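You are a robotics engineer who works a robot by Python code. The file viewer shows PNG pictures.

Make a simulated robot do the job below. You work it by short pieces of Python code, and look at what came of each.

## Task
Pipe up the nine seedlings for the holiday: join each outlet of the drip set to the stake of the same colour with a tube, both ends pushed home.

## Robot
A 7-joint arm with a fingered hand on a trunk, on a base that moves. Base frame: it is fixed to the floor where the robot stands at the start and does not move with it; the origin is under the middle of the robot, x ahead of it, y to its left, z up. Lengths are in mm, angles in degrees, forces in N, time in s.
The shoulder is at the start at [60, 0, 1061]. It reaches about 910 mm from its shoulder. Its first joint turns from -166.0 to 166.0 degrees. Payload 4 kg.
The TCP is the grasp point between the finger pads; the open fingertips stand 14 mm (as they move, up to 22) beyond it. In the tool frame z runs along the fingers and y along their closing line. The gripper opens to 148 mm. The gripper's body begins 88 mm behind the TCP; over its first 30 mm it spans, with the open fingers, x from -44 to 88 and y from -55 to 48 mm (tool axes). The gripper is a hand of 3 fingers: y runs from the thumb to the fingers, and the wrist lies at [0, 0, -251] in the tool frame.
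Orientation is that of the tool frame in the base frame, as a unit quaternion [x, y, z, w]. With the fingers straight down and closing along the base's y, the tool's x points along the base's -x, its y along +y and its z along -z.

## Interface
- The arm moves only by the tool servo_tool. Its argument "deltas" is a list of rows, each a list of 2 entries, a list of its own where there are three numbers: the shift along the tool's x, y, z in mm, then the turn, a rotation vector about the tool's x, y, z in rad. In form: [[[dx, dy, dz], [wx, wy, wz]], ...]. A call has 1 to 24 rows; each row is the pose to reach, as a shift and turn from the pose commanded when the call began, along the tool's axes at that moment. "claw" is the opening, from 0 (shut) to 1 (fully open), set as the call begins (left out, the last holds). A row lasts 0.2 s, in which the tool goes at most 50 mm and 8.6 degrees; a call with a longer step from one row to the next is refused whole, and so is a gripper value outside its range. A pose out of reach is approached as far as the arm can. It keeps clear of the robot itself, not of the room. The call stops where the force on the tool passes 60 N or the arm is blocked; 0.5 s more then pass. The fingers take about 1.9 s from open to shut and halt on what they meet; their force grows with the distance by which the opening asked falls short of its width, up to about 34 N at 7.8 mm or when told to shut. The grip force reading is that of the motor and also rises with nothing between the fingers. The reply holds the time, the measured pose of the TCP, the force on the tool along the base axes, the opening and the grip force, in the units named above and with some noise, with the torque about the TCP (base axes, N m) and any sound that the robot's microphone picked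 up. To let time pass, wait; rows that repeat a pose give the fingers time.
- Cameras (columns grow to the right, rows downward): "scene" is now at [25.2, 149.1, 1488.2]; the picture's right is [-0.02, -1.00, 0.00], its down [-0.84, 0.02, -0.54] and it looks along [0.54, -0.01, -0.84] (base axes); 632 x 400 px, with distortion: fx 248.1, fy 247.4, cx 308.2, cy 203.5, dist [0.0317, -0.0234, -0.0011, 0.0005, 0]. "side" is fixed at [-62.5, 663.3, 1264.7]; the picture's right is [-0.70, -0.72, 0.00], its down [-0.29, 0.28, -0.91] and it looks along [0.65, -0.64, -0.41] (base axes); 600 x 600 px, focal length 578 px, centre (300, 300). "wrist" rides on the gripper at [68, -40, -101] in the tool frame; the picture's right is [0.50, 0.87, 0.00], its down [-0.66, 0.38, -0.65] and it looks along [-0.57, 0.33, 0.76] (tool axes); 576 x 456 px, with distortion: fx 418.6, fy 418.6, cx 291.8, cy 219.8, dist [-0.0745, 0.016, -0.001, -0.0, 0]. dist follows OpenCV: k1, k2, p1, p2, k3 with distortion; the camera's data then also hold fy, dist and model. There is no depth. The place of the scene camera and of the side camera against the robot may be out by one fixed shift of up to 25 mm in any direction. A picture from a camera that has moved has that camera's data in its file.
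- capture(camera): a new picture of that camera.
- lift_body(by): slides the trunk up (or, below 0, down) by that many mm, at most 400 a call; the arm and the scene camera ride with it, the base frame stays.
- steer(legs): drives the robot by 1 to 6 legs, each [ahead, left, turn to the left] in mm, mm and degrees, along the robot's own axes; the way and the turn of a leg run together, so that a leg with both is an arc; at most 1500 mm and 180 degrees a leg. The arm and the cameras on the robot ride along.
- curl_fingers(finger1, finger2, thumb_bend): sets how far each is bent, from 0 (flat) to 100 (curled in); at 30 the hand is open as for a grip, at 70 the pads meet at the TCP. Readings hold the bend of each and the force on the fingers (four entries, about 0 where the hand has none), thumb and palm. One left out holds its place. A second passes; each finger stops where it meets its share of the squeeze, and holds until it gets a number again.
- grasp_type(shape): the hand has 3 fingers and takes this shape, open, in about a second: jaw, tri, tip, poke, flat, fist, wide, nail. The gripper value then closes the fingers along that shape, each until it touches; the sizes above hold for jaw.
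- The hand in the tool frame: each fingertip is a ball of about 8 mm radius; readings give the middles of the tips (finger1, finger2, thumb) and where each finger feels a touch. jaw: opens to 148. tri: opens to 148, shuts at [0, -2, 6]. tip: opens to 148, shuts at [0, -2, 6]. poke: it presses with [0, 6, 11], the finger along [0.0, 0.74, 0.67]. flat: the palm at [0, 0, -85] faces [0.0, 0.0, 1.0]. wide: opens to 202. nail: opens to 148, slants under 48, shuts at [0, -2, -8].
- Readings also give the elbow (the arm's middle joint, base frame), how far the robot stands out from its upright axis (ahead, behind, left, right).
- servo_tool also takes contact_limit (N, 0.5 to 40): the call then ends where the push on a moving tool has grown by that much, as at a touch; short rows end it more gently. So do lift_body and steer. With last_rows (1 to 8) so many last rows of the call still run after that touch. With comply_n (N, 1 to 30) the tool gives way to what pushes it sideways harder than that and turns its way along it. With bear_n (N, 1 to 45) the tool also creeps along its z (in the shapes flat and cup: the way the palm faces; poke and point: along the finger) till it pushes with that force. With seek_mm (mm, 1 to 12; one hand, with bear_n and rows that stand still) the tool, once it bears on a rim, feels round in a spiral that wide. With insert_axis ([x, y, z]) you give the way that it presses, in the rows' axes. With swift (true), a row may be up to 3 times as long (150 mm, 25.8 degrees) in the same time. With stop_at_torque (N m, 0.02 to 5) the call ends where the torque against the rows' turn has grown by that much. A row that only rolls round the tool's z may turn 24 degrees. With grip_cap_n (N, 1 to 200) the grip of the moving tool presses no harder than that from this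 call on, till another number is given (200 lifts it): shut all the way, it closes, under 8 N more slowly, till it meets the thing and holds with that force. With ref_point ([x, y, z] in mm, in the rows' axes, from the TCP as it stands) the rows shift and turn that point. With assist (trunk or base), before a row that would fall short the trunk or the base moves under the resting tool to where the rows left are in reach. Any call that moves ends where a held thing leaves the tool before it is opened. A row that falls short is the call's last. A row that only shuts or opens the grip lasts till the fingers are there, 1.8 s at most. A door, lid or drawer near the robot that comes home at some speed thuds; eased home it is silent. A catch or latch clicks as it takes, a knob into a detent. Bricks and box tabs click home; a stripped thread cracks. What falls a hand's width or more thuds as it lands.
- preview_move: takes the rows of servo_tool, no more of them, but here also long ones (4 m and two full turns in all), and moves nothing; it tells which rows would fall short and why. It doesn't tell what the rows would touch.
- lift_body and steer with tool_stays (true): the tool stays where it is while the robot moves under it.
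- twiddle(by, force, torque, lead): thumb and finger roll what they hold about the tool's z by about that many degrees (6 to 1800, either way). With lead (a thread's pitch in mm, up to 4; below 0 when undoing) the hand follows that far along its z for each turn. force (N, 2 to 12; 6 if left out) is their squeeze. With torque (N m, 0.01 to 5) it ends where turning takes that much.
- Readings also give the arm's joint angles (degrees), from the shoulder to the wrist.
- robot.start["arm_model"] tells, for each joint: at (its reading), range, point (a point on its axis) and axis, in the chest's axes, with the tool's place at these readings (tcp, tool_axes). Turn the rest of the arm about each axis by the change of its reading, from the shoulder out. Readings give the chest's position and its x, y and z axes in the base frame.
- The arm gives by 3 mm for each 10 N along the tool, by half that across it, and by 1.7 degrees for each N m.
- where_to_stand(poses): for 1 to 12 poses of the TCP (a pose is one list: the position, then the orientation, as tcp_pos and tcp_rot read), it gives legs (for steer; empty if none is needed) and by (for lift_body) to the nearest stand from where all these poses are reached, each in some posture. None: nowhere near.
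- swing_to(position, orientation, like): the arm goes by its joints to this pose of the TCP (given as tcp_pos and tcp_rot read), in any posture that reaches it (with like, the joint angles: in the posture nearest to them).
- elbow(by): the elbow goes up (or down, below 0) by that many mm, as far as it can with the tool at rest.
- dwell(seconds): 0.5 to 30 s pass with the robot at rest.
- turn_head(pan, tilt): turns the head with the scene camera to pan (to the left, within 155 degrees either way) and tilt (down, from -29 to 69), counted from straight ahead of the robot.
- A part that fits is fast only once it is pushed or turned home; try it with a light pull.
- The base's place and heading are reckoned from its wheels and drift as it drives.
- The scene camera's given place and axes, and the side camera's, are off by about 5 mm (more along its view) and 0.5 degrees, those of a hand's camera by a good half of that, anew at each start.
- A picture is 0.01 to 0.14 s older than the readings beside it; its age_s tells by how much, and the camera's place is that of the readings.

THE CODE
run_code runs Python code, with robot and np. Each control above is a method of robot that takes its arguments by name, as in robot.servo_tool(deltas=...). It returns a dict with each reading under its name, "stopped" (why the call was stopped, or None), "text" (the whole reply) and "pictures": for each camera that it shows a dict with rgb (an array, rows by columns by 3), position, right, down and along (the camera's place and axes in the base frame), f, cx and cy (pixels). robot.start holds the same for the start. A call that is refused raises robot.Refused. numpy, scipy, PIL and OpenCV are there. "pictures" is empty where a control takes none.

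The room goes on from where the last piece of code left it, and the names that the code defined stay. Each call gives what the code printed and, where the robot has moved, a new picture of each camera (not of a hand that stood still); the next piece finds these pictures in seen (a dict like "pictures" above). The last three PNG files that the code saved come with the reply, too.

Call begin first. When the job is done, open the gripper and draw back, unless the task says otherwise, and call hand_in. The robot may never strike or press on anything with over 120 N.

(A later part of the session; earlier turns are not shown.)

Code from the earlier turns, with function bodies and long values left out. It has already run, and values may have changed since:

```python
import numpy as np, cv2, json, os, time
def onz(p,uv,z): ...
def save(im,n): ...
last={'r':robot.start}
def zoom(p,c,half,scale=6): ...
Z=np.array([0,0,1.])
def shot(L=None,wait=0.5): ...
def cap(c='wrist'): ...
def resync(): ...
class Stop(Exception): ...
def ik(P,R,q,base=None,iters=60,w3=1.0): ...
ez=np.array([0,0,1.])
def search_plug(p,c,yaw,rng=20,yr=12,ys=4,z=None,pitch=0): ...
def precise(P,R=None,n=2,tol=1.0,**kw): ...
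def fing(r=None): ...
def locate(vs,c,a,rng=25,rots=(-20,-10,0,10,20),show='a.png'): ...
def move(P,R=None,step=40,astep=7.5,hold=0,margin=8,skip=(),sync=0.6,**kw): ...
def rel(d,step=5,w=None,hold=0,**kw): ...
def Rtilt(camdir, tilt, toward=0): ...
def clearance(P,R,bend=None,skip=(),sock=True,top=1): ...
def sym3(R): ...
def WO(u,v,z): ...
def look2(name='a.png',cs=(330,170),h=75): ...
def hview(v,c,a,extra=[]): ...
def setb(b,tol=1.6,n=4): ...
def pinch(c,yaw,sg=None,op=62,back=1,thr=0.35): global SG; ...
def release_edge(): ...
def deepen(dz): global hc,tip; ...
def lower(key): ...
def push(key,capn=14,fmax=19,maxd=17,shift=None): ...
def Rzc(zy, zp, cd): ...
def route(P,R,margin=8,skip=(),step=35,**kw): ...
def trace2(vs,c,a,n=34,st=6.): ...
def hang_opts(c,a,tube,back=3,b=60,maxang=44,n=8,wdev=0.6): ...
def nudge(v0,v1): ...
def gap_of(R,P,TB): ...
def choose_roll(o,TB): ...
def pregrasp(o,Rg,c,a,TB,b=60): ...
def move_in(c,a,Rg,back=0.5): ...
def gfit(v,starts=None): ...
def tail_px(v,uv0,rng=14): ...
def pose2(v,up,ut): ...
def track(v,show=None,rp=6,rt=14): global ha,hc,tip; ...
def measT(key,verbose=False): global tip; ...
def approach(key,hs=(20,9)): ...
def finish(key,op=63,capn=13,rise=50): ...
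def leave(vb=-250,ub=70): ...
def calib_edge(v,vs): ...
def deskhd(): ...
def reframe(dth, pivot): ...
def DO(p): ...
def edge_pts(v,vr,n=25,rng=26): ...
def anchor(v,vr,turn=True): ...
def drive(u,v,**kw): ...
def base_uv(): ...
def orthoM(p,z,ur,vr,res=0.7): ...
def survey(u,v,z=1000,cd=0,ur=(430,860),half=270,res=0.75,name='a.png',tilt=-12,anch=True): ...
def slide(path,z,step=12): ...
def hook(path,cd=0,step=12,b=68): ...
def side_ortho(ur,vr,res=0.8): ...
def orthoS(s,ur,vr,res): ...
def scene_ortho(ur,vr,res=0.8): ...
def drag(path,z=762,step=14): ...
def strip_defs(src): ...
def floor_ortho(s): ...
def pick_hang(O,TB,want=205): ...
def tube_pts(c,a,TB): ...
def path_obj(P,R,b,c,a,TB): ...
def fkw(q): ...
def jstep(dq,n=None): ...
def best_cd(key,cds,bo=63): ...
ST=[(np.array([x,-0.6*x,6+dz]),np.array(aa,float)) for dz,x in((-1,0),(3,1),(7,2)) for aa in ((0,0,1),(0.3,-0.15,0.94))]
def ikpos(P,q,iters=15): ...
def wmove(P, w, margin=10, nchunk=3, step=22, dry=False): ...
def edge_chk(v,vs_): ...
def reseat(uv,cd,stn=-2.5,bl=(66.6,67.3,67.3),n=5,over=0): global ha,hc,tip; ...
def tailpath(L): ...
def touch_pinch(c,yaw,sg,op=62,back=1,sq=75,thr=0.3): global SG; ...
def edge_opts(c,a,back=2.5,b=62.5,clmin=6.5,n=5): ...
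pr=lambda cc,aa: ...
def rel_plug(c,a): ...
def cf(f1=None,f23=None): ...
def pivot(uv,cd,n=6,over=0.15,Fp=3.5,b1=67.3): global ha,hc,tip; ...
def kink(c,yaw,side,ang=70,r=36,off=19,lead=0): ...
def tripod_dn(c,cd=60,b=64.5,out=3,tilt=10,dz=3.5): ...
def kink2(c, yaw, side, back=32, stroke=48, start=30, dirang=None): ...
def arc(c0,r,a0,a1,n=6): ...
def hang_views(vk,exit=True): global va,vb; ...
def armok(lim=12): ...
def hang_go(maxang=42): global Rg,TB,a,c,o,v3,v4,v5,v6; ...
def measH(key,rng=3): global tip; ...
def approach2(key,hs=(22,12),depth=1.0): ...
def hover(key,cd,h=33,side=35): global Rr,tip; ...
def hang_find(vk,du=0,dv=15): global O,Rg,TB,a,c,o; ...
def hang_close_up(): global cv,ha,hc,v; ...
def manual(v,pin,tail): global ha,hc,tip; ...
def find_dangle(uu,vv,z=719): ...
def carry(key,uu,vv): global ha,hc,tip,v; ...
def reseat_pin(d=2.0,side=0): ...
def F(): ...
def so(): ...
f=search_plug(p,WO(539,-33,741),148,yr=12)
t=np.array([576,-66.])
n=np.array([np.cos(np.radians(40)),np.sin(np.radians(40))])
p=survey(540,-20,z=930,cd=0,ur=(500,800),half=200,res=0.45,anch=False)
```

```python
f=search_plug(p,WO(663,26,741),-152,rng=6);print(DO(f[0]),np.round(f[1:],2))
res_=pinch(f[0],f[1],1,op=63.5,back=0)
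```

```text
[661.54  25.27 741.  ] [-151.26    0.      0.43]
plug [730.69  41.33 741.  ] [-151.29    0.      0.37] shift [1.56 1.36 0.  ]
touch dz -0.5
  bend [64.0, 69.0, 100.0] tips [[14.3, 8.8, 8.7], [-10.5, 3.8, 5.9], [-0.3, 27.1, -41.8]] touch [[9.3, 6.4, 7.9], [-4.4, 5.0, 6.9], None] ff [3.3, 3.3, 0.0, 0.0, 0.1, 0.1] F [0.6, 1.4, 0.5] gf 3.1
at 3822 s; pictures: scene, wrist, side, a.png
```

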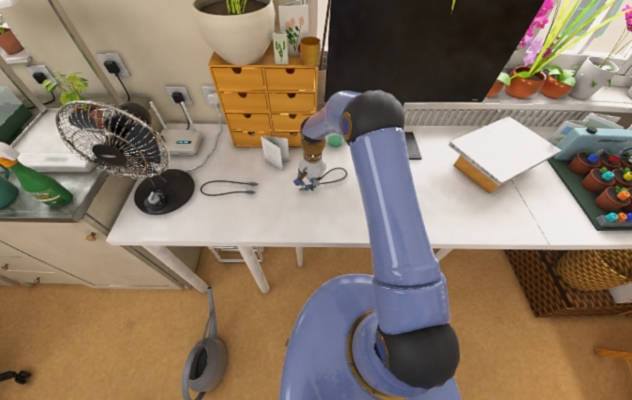

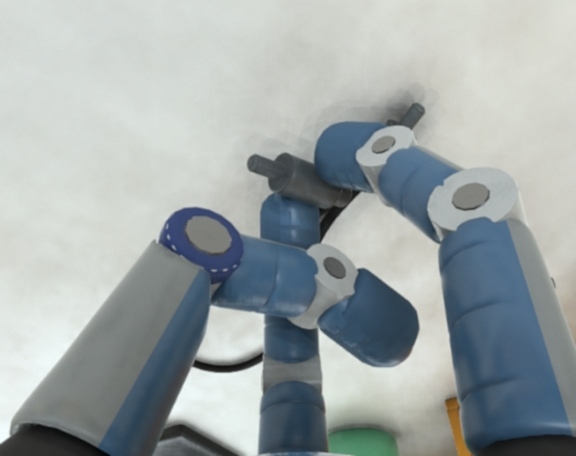

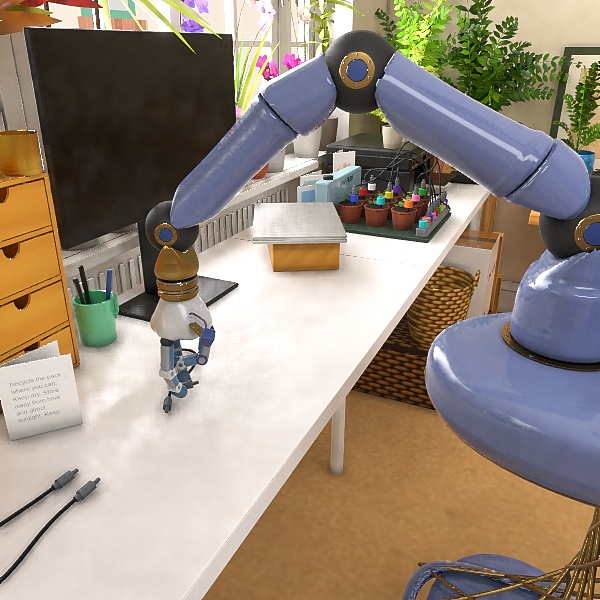

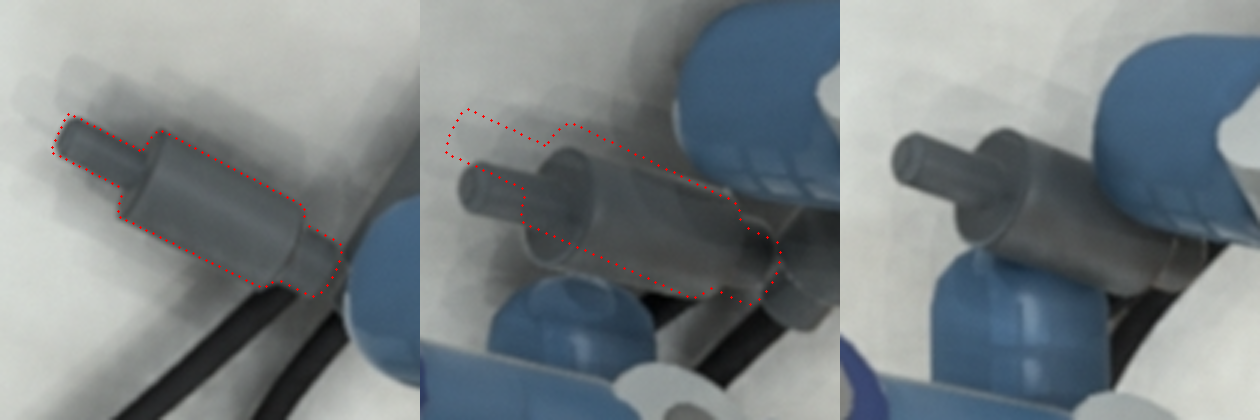

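```python
ims=[]
def so(): return side_ortho((400,820),(-300,200),res=1.0)
drag(tailpath([(630,20,-150),(570,-5,-138)]),z=759,step=10);ims.append(so());v1=zoom(cap(),(300,200),140,1.5)
drag(tailpath([(500,-40,-122)]),z=759,step=10);ims.append(so());v2=zoom(cap(),(300,200),140,1.5)
save(np.hstack(ims),'a.png');save(np.hstack([v1,v2]),'b.png');fing()
```

```text
bend [64.0, 69.0, 100.0] tips [[14.3, 8.8, 8.7], [-10.5, 3.8, 5.9], [-0.3, 27.1, -41.8]] touch [[8.5, 6.3, 7.3], [-4.5, 4.6, 7.1], None] ff [3.2, 3.3, 0.0, 0.0, 0.0, 0.1] F [0.0, 0.4, -0.7] gf 3.2
at 3833 s; pictures: scene, wrist, side, a.png, b.png
```

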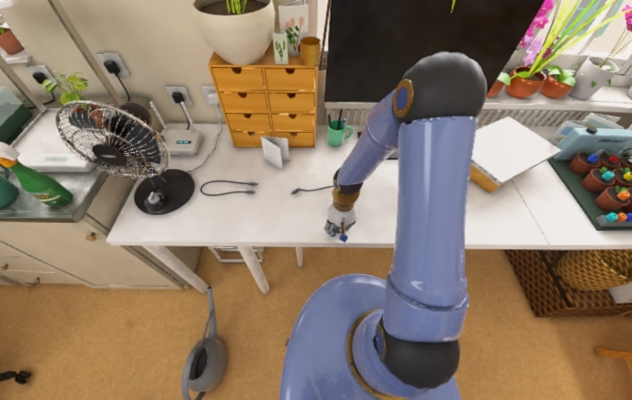

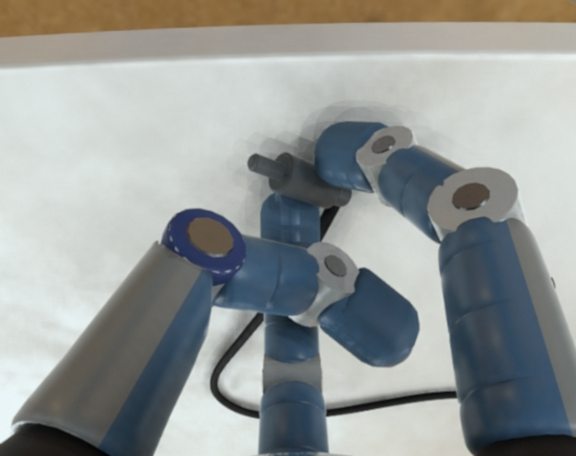

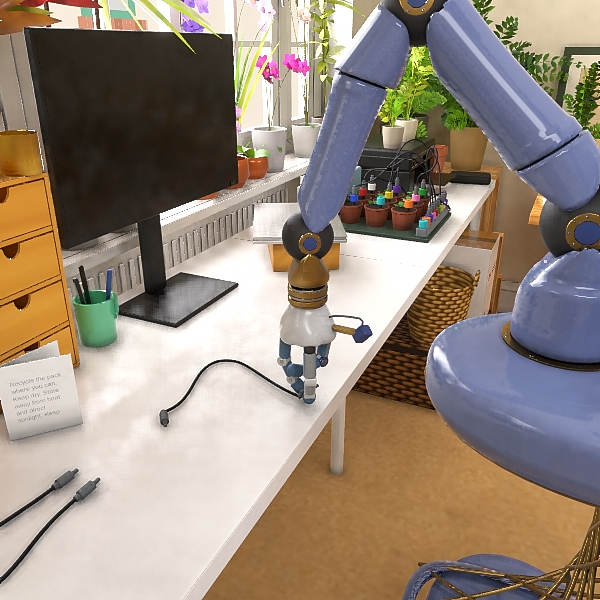

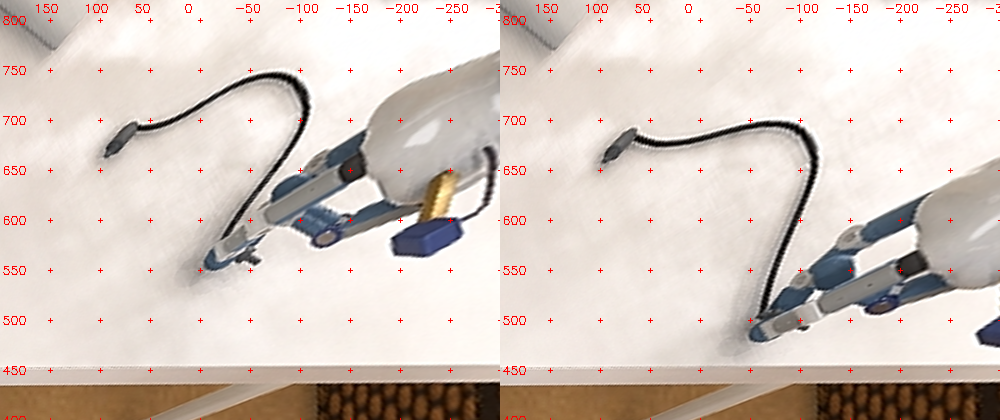

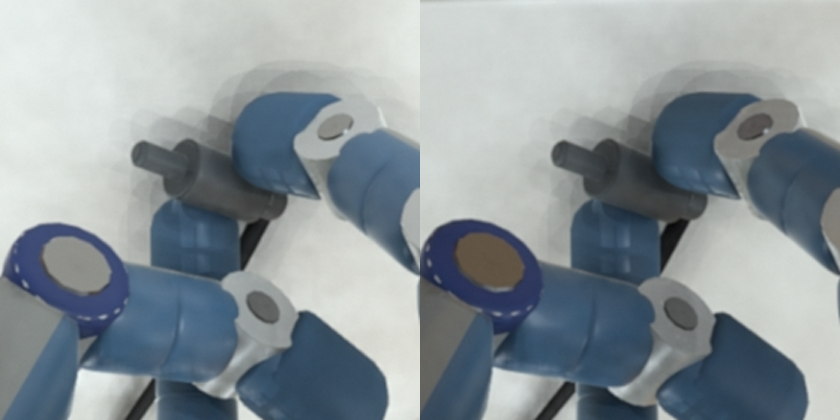

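```python
ims=[]
drag(tailpath([(430,-55,-110),(385,-55,-105)]),z=759,step=8);ims.append(so());v1=zoom(cap(),(300,200),140,1.5)
drag(tailpath([(418,-55,-105)]),z=759,step=6);ims.append(so());v2=zoom(cap(),(300,200),140,1.5)
save(np.hstack(ims),'a.png');save(np.hstack([v1,v2]),'b.png');fing()
```

```text
>> ['out of reach, approached as far as the arm can: row 6 (row 6: joint 4 at its end (1 is at the shoulder); short by 4.0 mm and 0.0 degrees)']
  bend [64.0, 69.0, 100.0] tips [[15.0, 7.1, 7.6], [-10.5, 3.8, 5.9], [-0.3, 27.1, -41.8]] touch [[8.6, 6.6, 8.1], [-2.9, 5.1, 7.7], None] ff [3.2, 3.2, 0.1, 0.1, 0.0, 0.0] F [-0.4, -0.3, -0.1] gf 3.4
at 3844 s; pictures: scene, wrist, side, a.png, b.png
```

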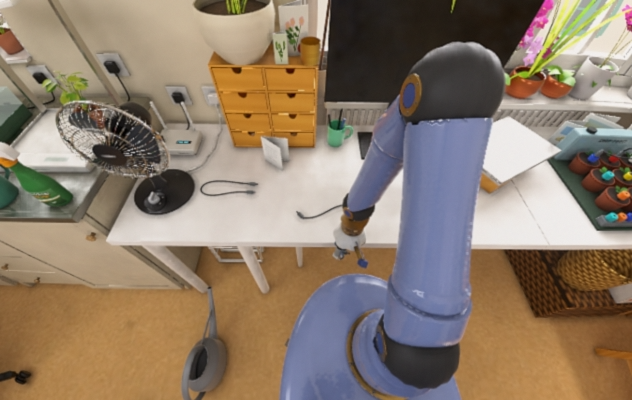

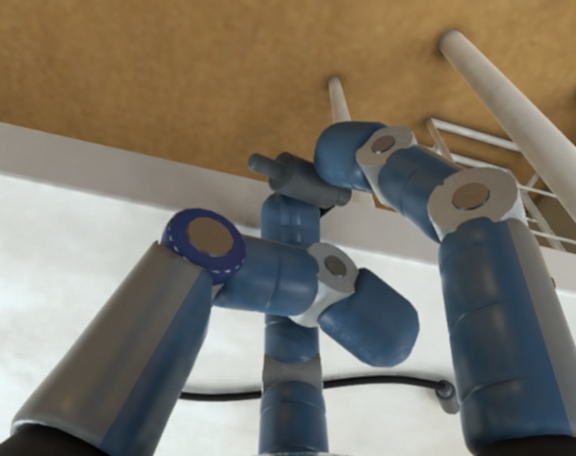

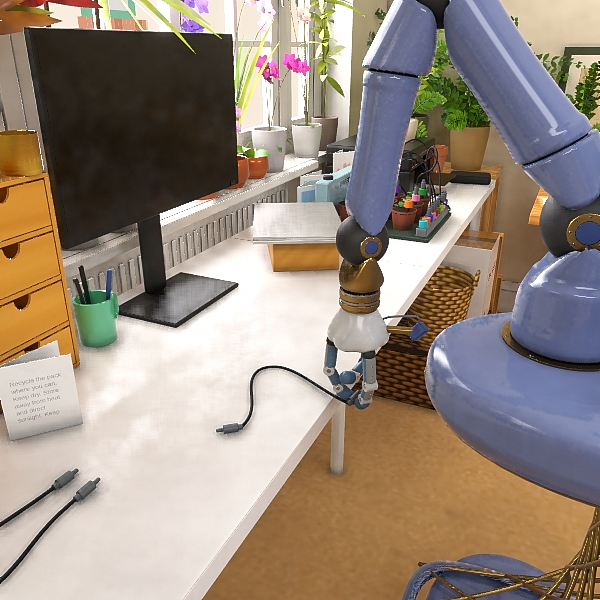

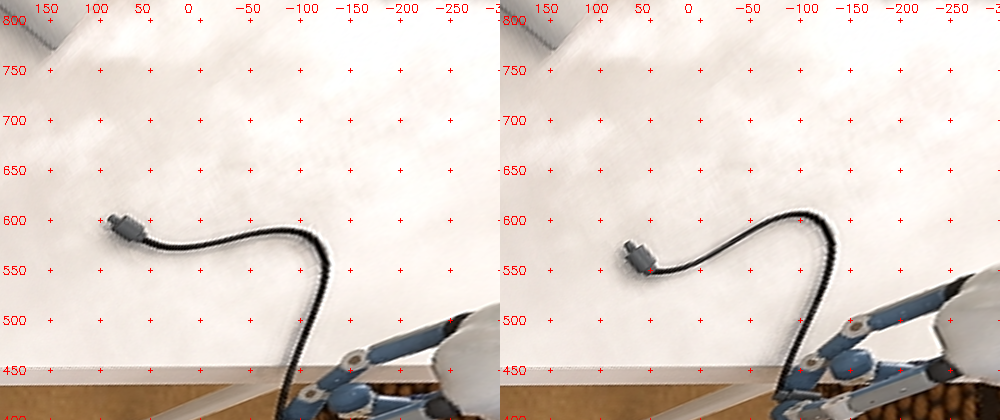

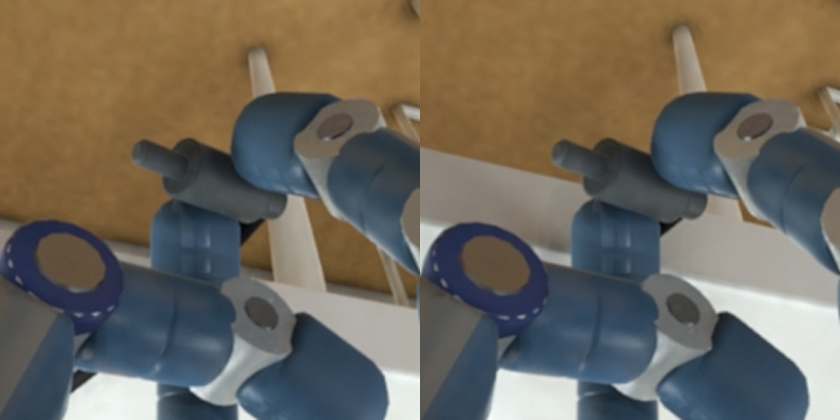

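```python
ims=[]
drag(tailpath([(420,-100,-95),(420,-150,-85)]),z=759,step=8);ims.append(so())
drag(tailpath([(416,-110,-95)]),z=759,step=6);ims.append(so());v2=zoom(cap(),(300,200),140,1.5)
save(np.hstack(ims),'a.png');fing()
```

```text
bend [64.0, 69.0, 100.0] tips [[15.0, 7.1, 7.6], [-10.5, 3.8, 5.9], [-0.3, 27.1, -41.8]] touch [[8.8, 7.6, 8.0], [-3.6, 5.0, 7.6], None] ff [3.1, 3.3, 0.0, 0.0, 0.1, 0.0] F [-0.6, -0.1, -0.9] gf 3.1
at 3850 s; pictures: scene, wrist, side, a.png
```

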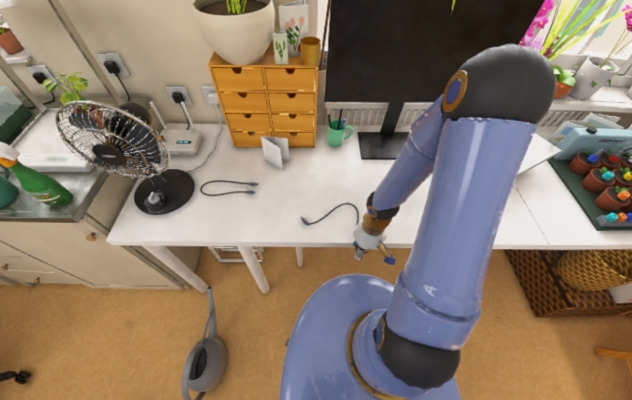

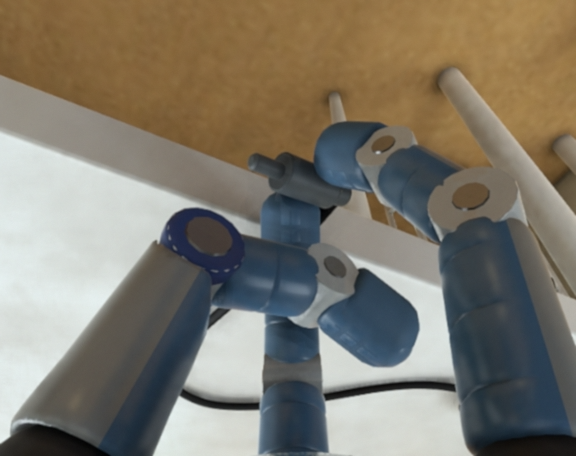

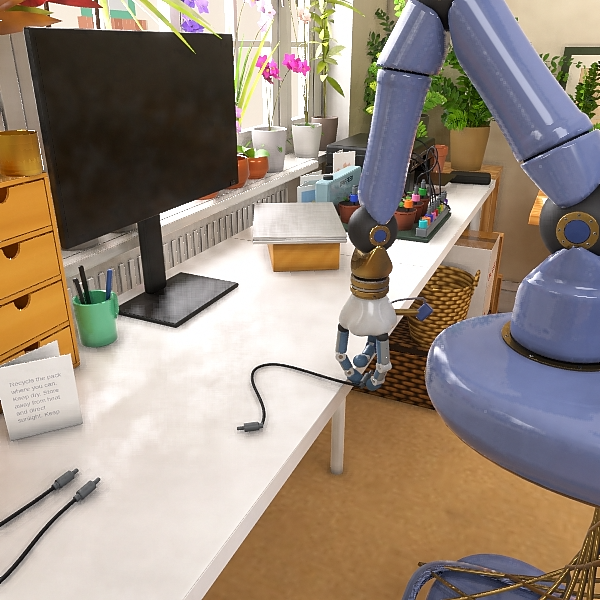

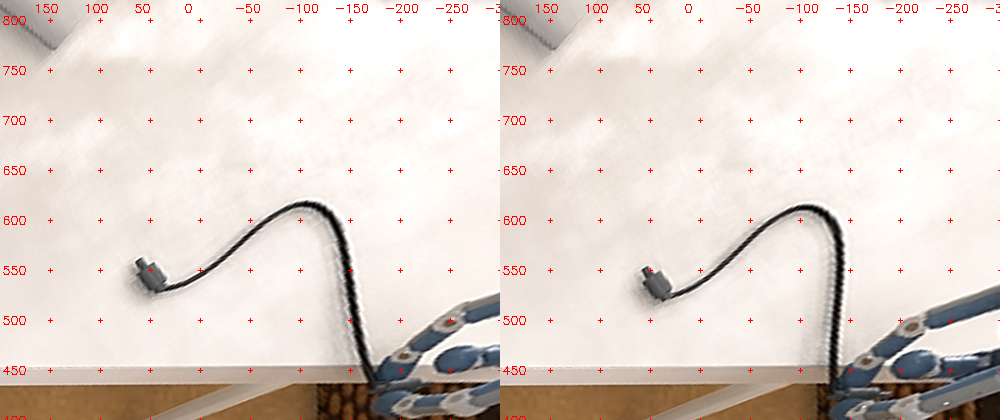

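```python
ims=[]
drag(tailpath([(414,-62,-108)]),z=759,step=6);ims.append(so())
release_edge();ims.append(so())
save(np.hstack(ims),'a.png')
print(ST)
```

```text
[(array([ 0., -0.,  5.]), array([0., 0., 1.])), (array([ 0., -0.,  5.]), array([ 0.3 , -0.15,  0.94])), (array([ 1. , -0.6,  9. ]), array([0., 0., 1.])), (array([ 1. , -0.6,  9. ]), array([ 0.3 , -0.15,  0.94])), (array([ 2. , -1.2, 13. ]), array([0., 0., 1.])), (array([ 2. , -1.2, 13. ]), array([ 0.3 , -0.15,  0.94]))]
at 3862 s; pictures: scene, wrist, side, a.png
```

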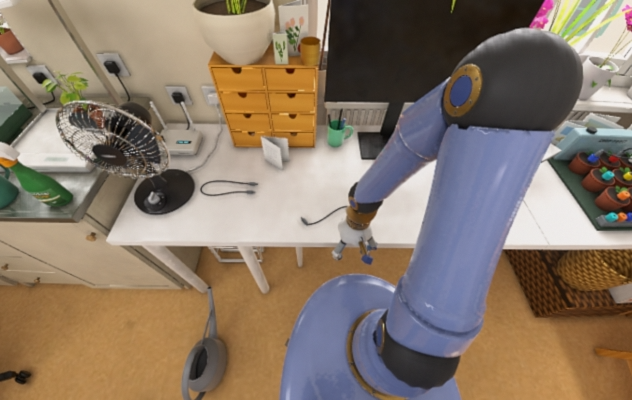

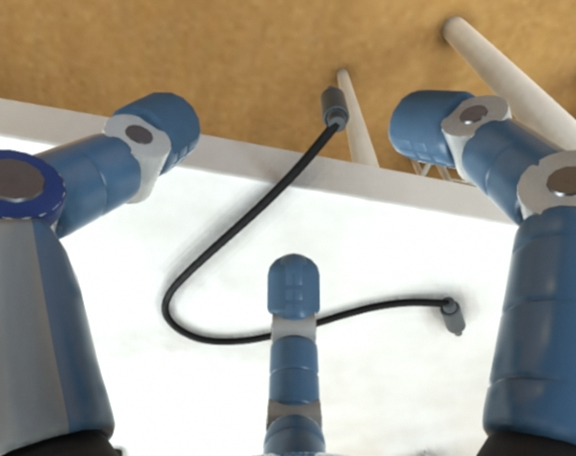

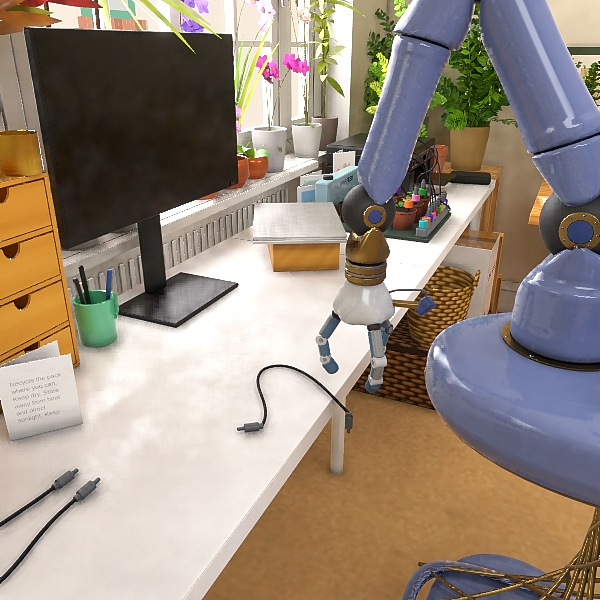

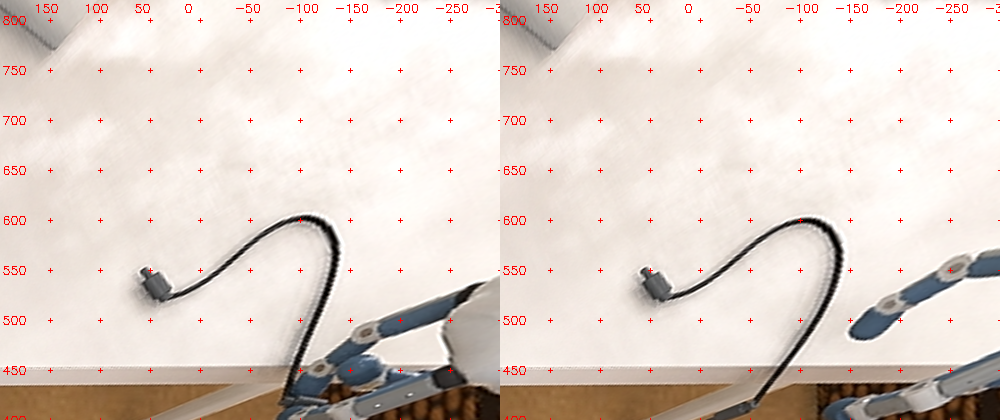

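```python
v0=shot();pd=DO(onz(v0,(333,102),720));print(pd)
rel(Z*45,step=15)
drive(15,-150,tool_stays=True);print(base_uv())
try:
    c,a=find_dangle(pd[0],pd[1],719)
except Stop as e: print('stop',e)
```

```text
[408.8  -65.36 720.  ]
base [  75.5  -131.88] 15.1 None
[   7.91 -146.58]
edge du 1.4 dth -0.39 inl 11 12
  >> ['out of reach, approached as far as the arm can: row 5 (row 5: joint 4 at its end (1 is at the shoulder); short by 5.0 mm and 5.0 degrees)']
  move: stopped None err 12.5 11.7
[-25.0, 29.1, -9.7, 146.5, -23.8, -7.3, -19.3]
stop move failed
at 3870 s; pictures: scene, wrist, side
```

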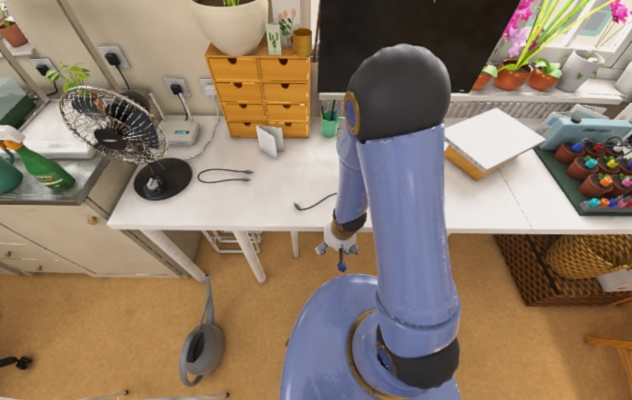

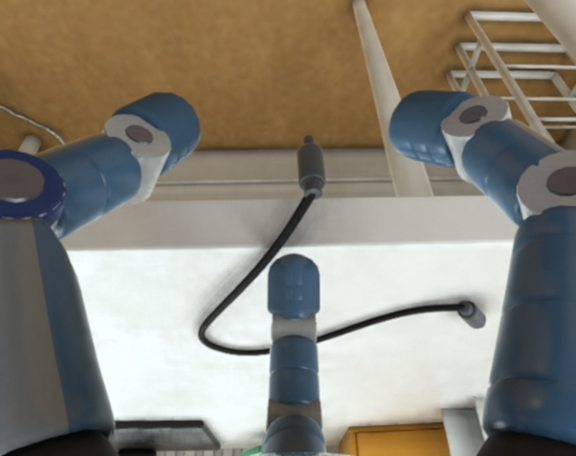

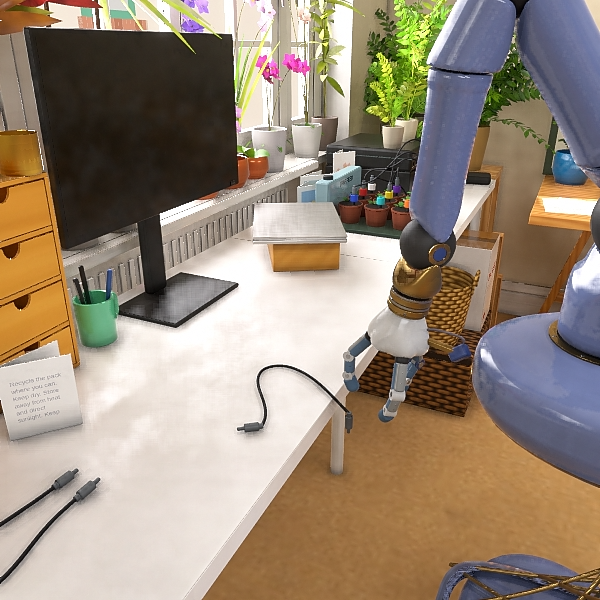

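```python
resync();vb=shot()
uu,vv=pd[0],pd[1]
move(WO(uu-25,vv+12,792),Rtilt(25,-5));va=shot()
move(WO(405,vv-5,830),Rtilt(0,-10));v1=shot()
c,a,s=locate([v1,va,vb],WO(uu,vv,716),-Z,rng=20,rots=(-10,0,10));print(DO(c),a)
```

```text
locate [0.85, 0.83, 0.51] [array([ 1.1, -0.6]), array([-0.6,  0.6]), array([-0.9, -0.2])] -> [484.4  -46.93 712.11] [ 47.8 -87.9] 0.58
[415.45 -61.63 712.11] [ 0.02  0.03 -1.  ]
at 3874 s; pictures: scene, wrist, side, a.png
```

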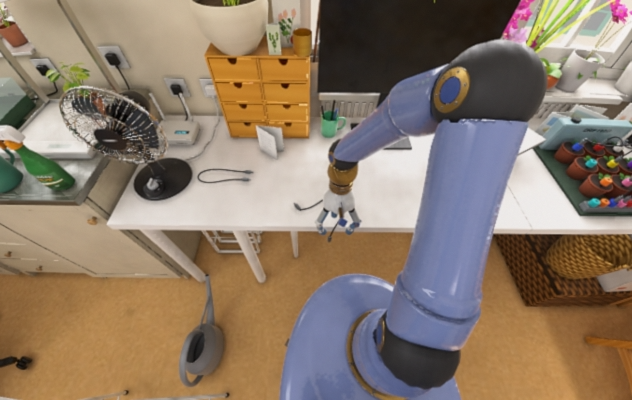

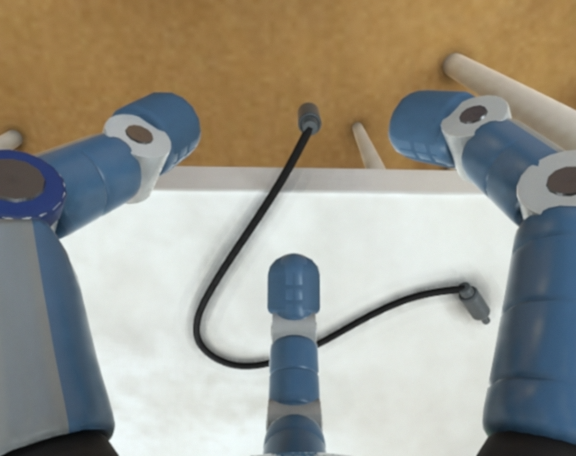

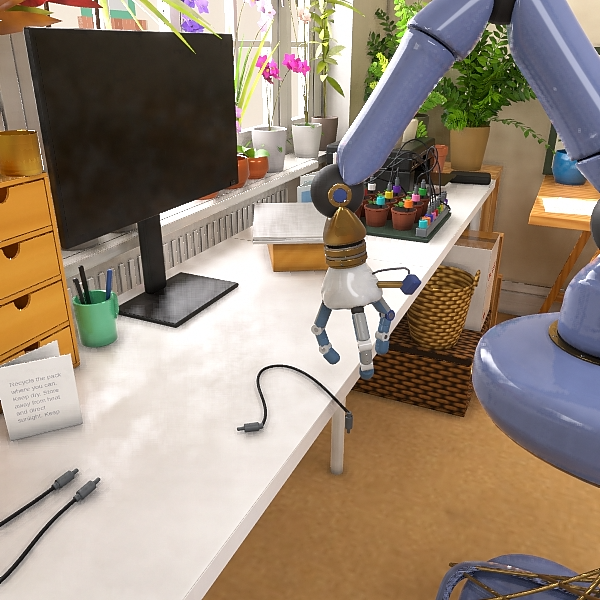

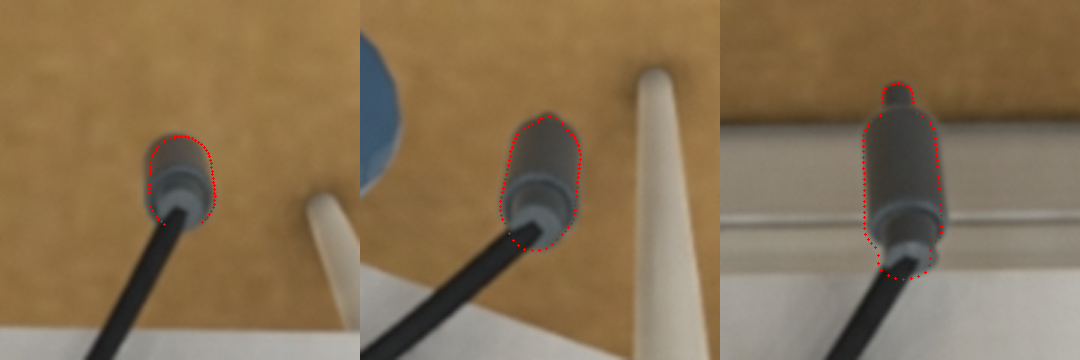

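```python
d_=c-va['position'];d_/=d_[2];c2=c+d_*(716-c[2]);print(DO(c2))
for cd_ in (25,35,45,60):
    for tl in (0,5,10):
        R=Rtilt(cd_,tl);P=c2+Z*3.5-R.apply(6*ez);q_,e_=ik(P,R,last['r']['joint angles'],iters=40)
        print(cd_,tl,clearance(P,R,[63.5]*3),np.round(q_),round(e_,1))
setb([63]*3);R=Rtilt(36,3);P=c2+Z*3.5-R.apply(6*ez)
precise(P-R.apply(32*ez),R,skip=['desk']);vc=shot()
c3,a3,s=locate([v1,va,vb,vc],c2,-Z,rng=12,rots=(-10,0,10));print(DO(c3),a3)
```

```text
[413.55 -62.16 716.  ]
25 0 (2.1, 'desk', 'f1_1') [ -6.  42.  10. 127. -31.  13. -42.] 0.0
25 5 (4.8, 'desk', 'f1_1') [-13.  41.   3. 131. -42.   5. -29.] 0.0
25 10 (7.0, 'desk', 'f1_2') [-28.  41. -11. 135. -40.  -6. -26.] 0.0
35 0 (4.5, 'desk', 'f1_1') [ -5.  42.  11. 127. -34.  14. -50.] 0.0
35 5 (7.0, 'desk', 'f1_1') [-13.  41.   3. 131. -46.   5. -35.] 0.0
35 10 (9.2, 'desk', 'f1_2') [-28.  41. -12. 135. -44.  -7. -32.] 0.0
45 0 (7.5, 'desk', 'f1_1') [ -4.  42.  12. 127. -36.  14. -57.] 0.0
45 5 (9.9, 'desk', 'f1_1') [-12.  41.   4. 131. -49.   5. -42.] 0.0
45 10 (12.1, 'desk', 'f1_2') [-29.  41. -13. 135. -47.  -7. -38.] 0.0
60 0 (13.3, 'desk', 'f1_1') [ -2.  43.  14. 127. -40.  15. -69.] 0.0
60 5 (15.7, 'desk', 'f1_1') [-11.  41.   5. 131. -54.   6. -52.] 0.0
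60 10 (17.6, 'desk', 'f1_2') [-31.  41. -15. 135. -52.  -8. -48.] 0.0
locate [0.83, 0.8, 0.51, 0.77] [array([ 0.9, -0.1]), array([ 0.2, -0.1]), array([-1. ,  0.1]), array([-0.3,  0. ])] -> [484.23 -46.97 712.36] [ 44.8 -88. ] 0.61
[415.28 -61.66 712.36] [ 0.02  0.03 -1.  ]
at 3878 s; pictures: scene, wrist, side, a.png
```

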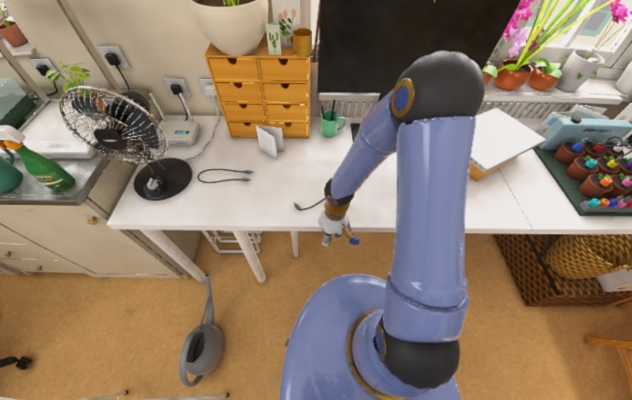

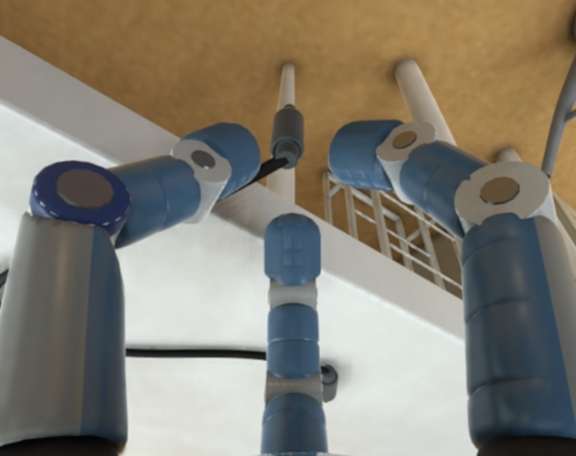

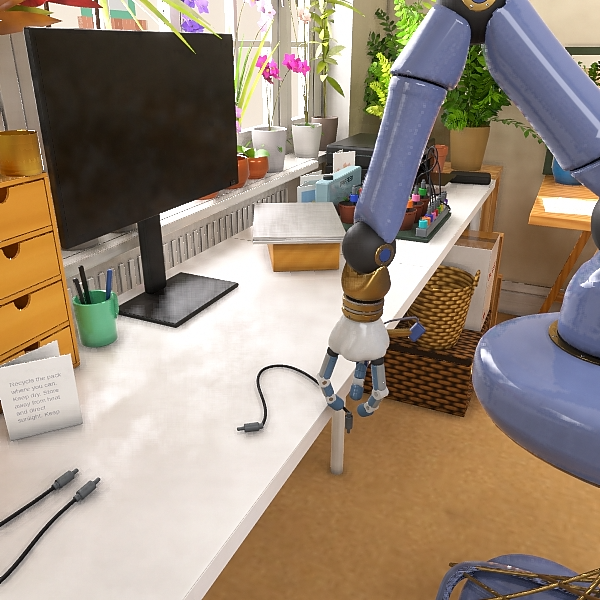

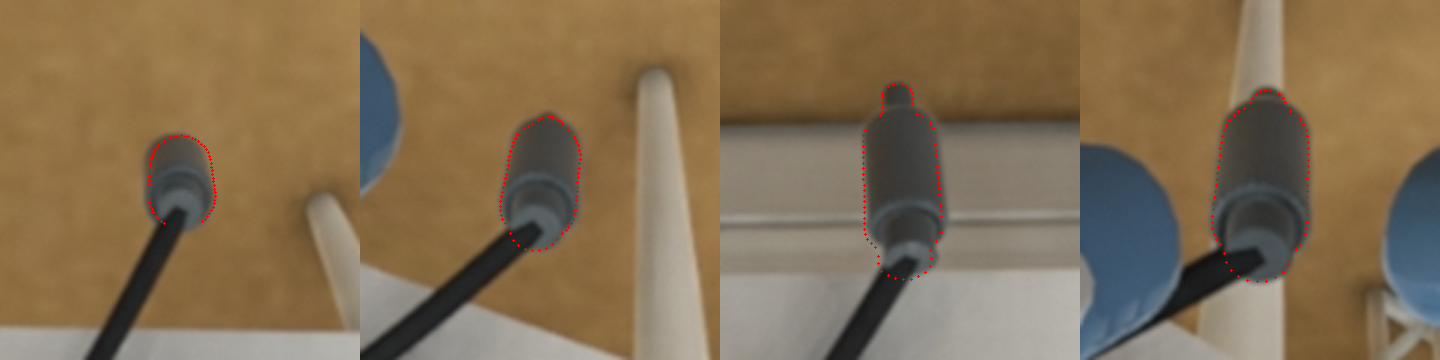

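```python
c=WO(414.4,-61.9,714.5)
v=tripod_dn(c,cd=45,b=63.5,out=0,tilt=4)
hc,ha,s=gfit(v,ST);save(hview(v,hc,ha),'b.png')
```

```text
clear (7.8, 'desk', 'f1_1')
None [-0.17 -1.02  2.71]
  bend [67.0, 67.0, 68.0] tips [[11.2, 6.2, 6.4], [-11.0, 5.6, 6.6], [-0.2, -12.1, 6.1]] touch [[6.4, 3.3, 7.0], [-5.6, 2.5, 5.5], [0.0, -6.4, 6.4]] ff [4.5, 4.0, 0.1, 0.1, 3.9, 0.1] F [0.6, -0.6, -0.2] gf 4.1
hc [ 0.23 -0.56 13.89] ha [-0.04  0.01  1.  ] tilt 2 s 0.35 stations [-7.8 -6.8 -7.9] d [12.7 13.1 11.5]
at 3887 s; pictures: scene, wrist, side, a.png, b.png
```

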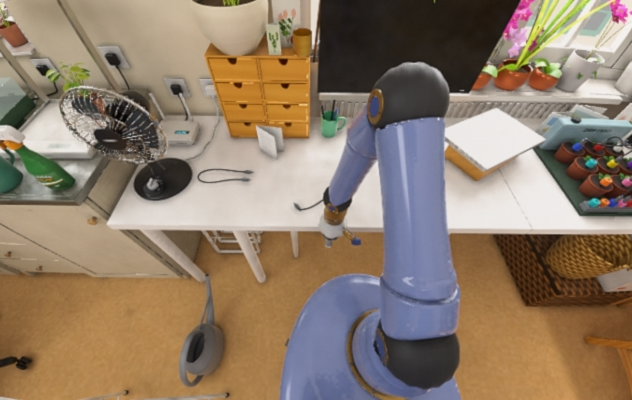

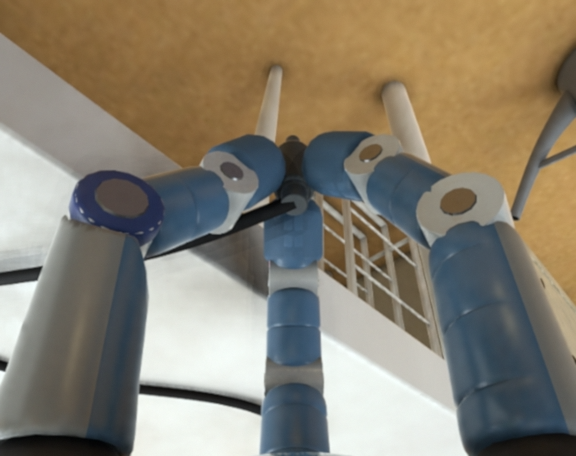

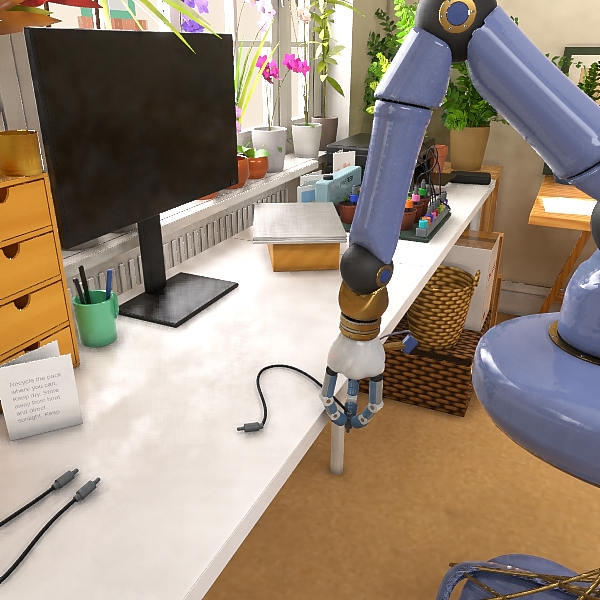

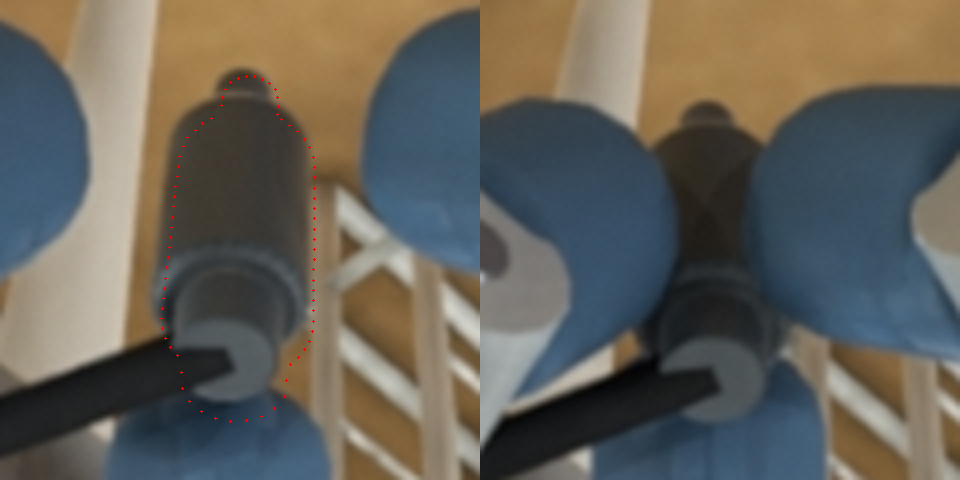

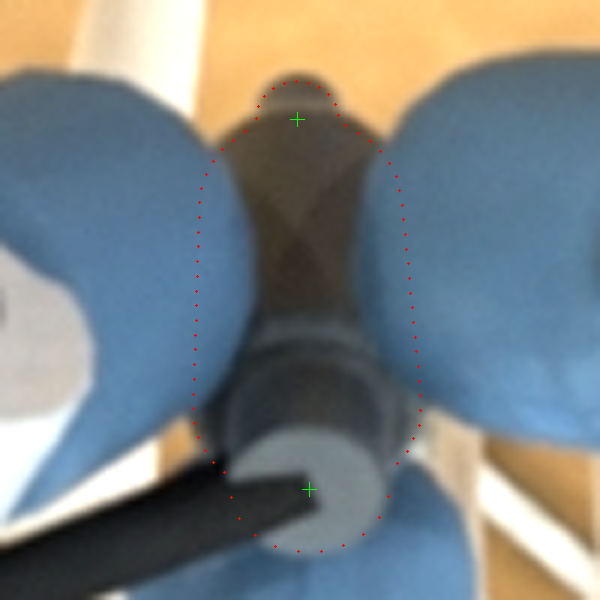

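```python
key='o_orange'
try:
    carry(key,410,-62)
except Stop as e: print('stop',e)
look2('b.png')
```

```text
bend [68.0, 67.0, 68.0] tips [[9.8, 5.9, 6.7], [-10.9, 6.4, 6.1], [-0.2, -12.1, 6.1]] touch [[5.2, 2.6, 6.9], [-6.2, 3.0, 5.3], [-0.1, -6.0, 5.4]] ff [5.6, 5.8, 0.0, 0.0, 5.2, 0.0] F [0.8, -0.1, -1.0] gf 4.4
base [  72.36 -864.51] 16.2 None
  bend [68.0, 67.0, 67.0] tips [[9.8, 5.9, 6.7], [-10.9, 6.4, 6.1], [-0.2, -12.1, 6.1]] touch [[5.0, 3.3, 6.4], [-6.3, 2.6, 6.4], [0.5, -7.3, 6.3]] ff [5.2, 5.2, 0.0, 0.0, 4.5, 0.1] F [0.3, 0.5, 0.1] gf 4.0
[  18.41 -879.21] [ 367.38 -842.26 1134.6 ]
[53.95 14.7   0.  ]
coarse [59.95 18.7   0.  ] 1.4
pnp: no holes
pnp: no holes
[59.95 18.7   0.  ] []
hc [-0.33 -0.22 15.74] ha [ 0.02 -0.    1.  ] tilt 1 s 0.36 stations [-8.6 -9.9 -9.6] d [12.9 12.3 11.9]
-192 [(2.5, 'o_blue', 'f0_2'), (9.9, 'pots', 'f2_2')] (-1.8, 'o_blue', 'f0_2') [ 11.   3.  40. 117.] 0.0
-186 [(4.0, 'o_blue', 'f0_2'), (11.0, 'pots', 'f2_2')] (0.6, 'o_blue', 'f0_2') [ 12.   1.  40. 113.] 0.0
-180 [(5.8, 'o_blue', 'f0_2'), (12.2, 'pots', 'f0_2')] (3.3, 'o_blue', 'f0_2') [ 14.  -1.  40. 108.] 0.0
-174 [(7.8, 'o_blue', 'f0_2'), (10.9, 'pots', 'f0_2')] (6.0, 'o_blue', 'f0_2') [ 15.  -3.  41. 104.] 0.0
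-168 [(9.6, 'pots', 'f0_2'), (9.7, 'o_blue', 'f0_2')] (4.9, 'pots', 'f0_2') [16. -5. 41. 99.] 0.0
-162 [(8.5, 'pots', 'f0_2'), (11.7, 'o_blue', 'f0_2')] (3.4, 'pots', 'f0_2') [17. -6. 41. 95.] 0.0
-156 [(7.5, 'pots', 'f0_2'), (12.5, 's_orange', 'f0_1')] (2.1, 'pots', 'f0_2') [18. -8. 41. 90.] 0.0
at 3910 s; pictures: scene, wrist, side, a.png, b.png
```

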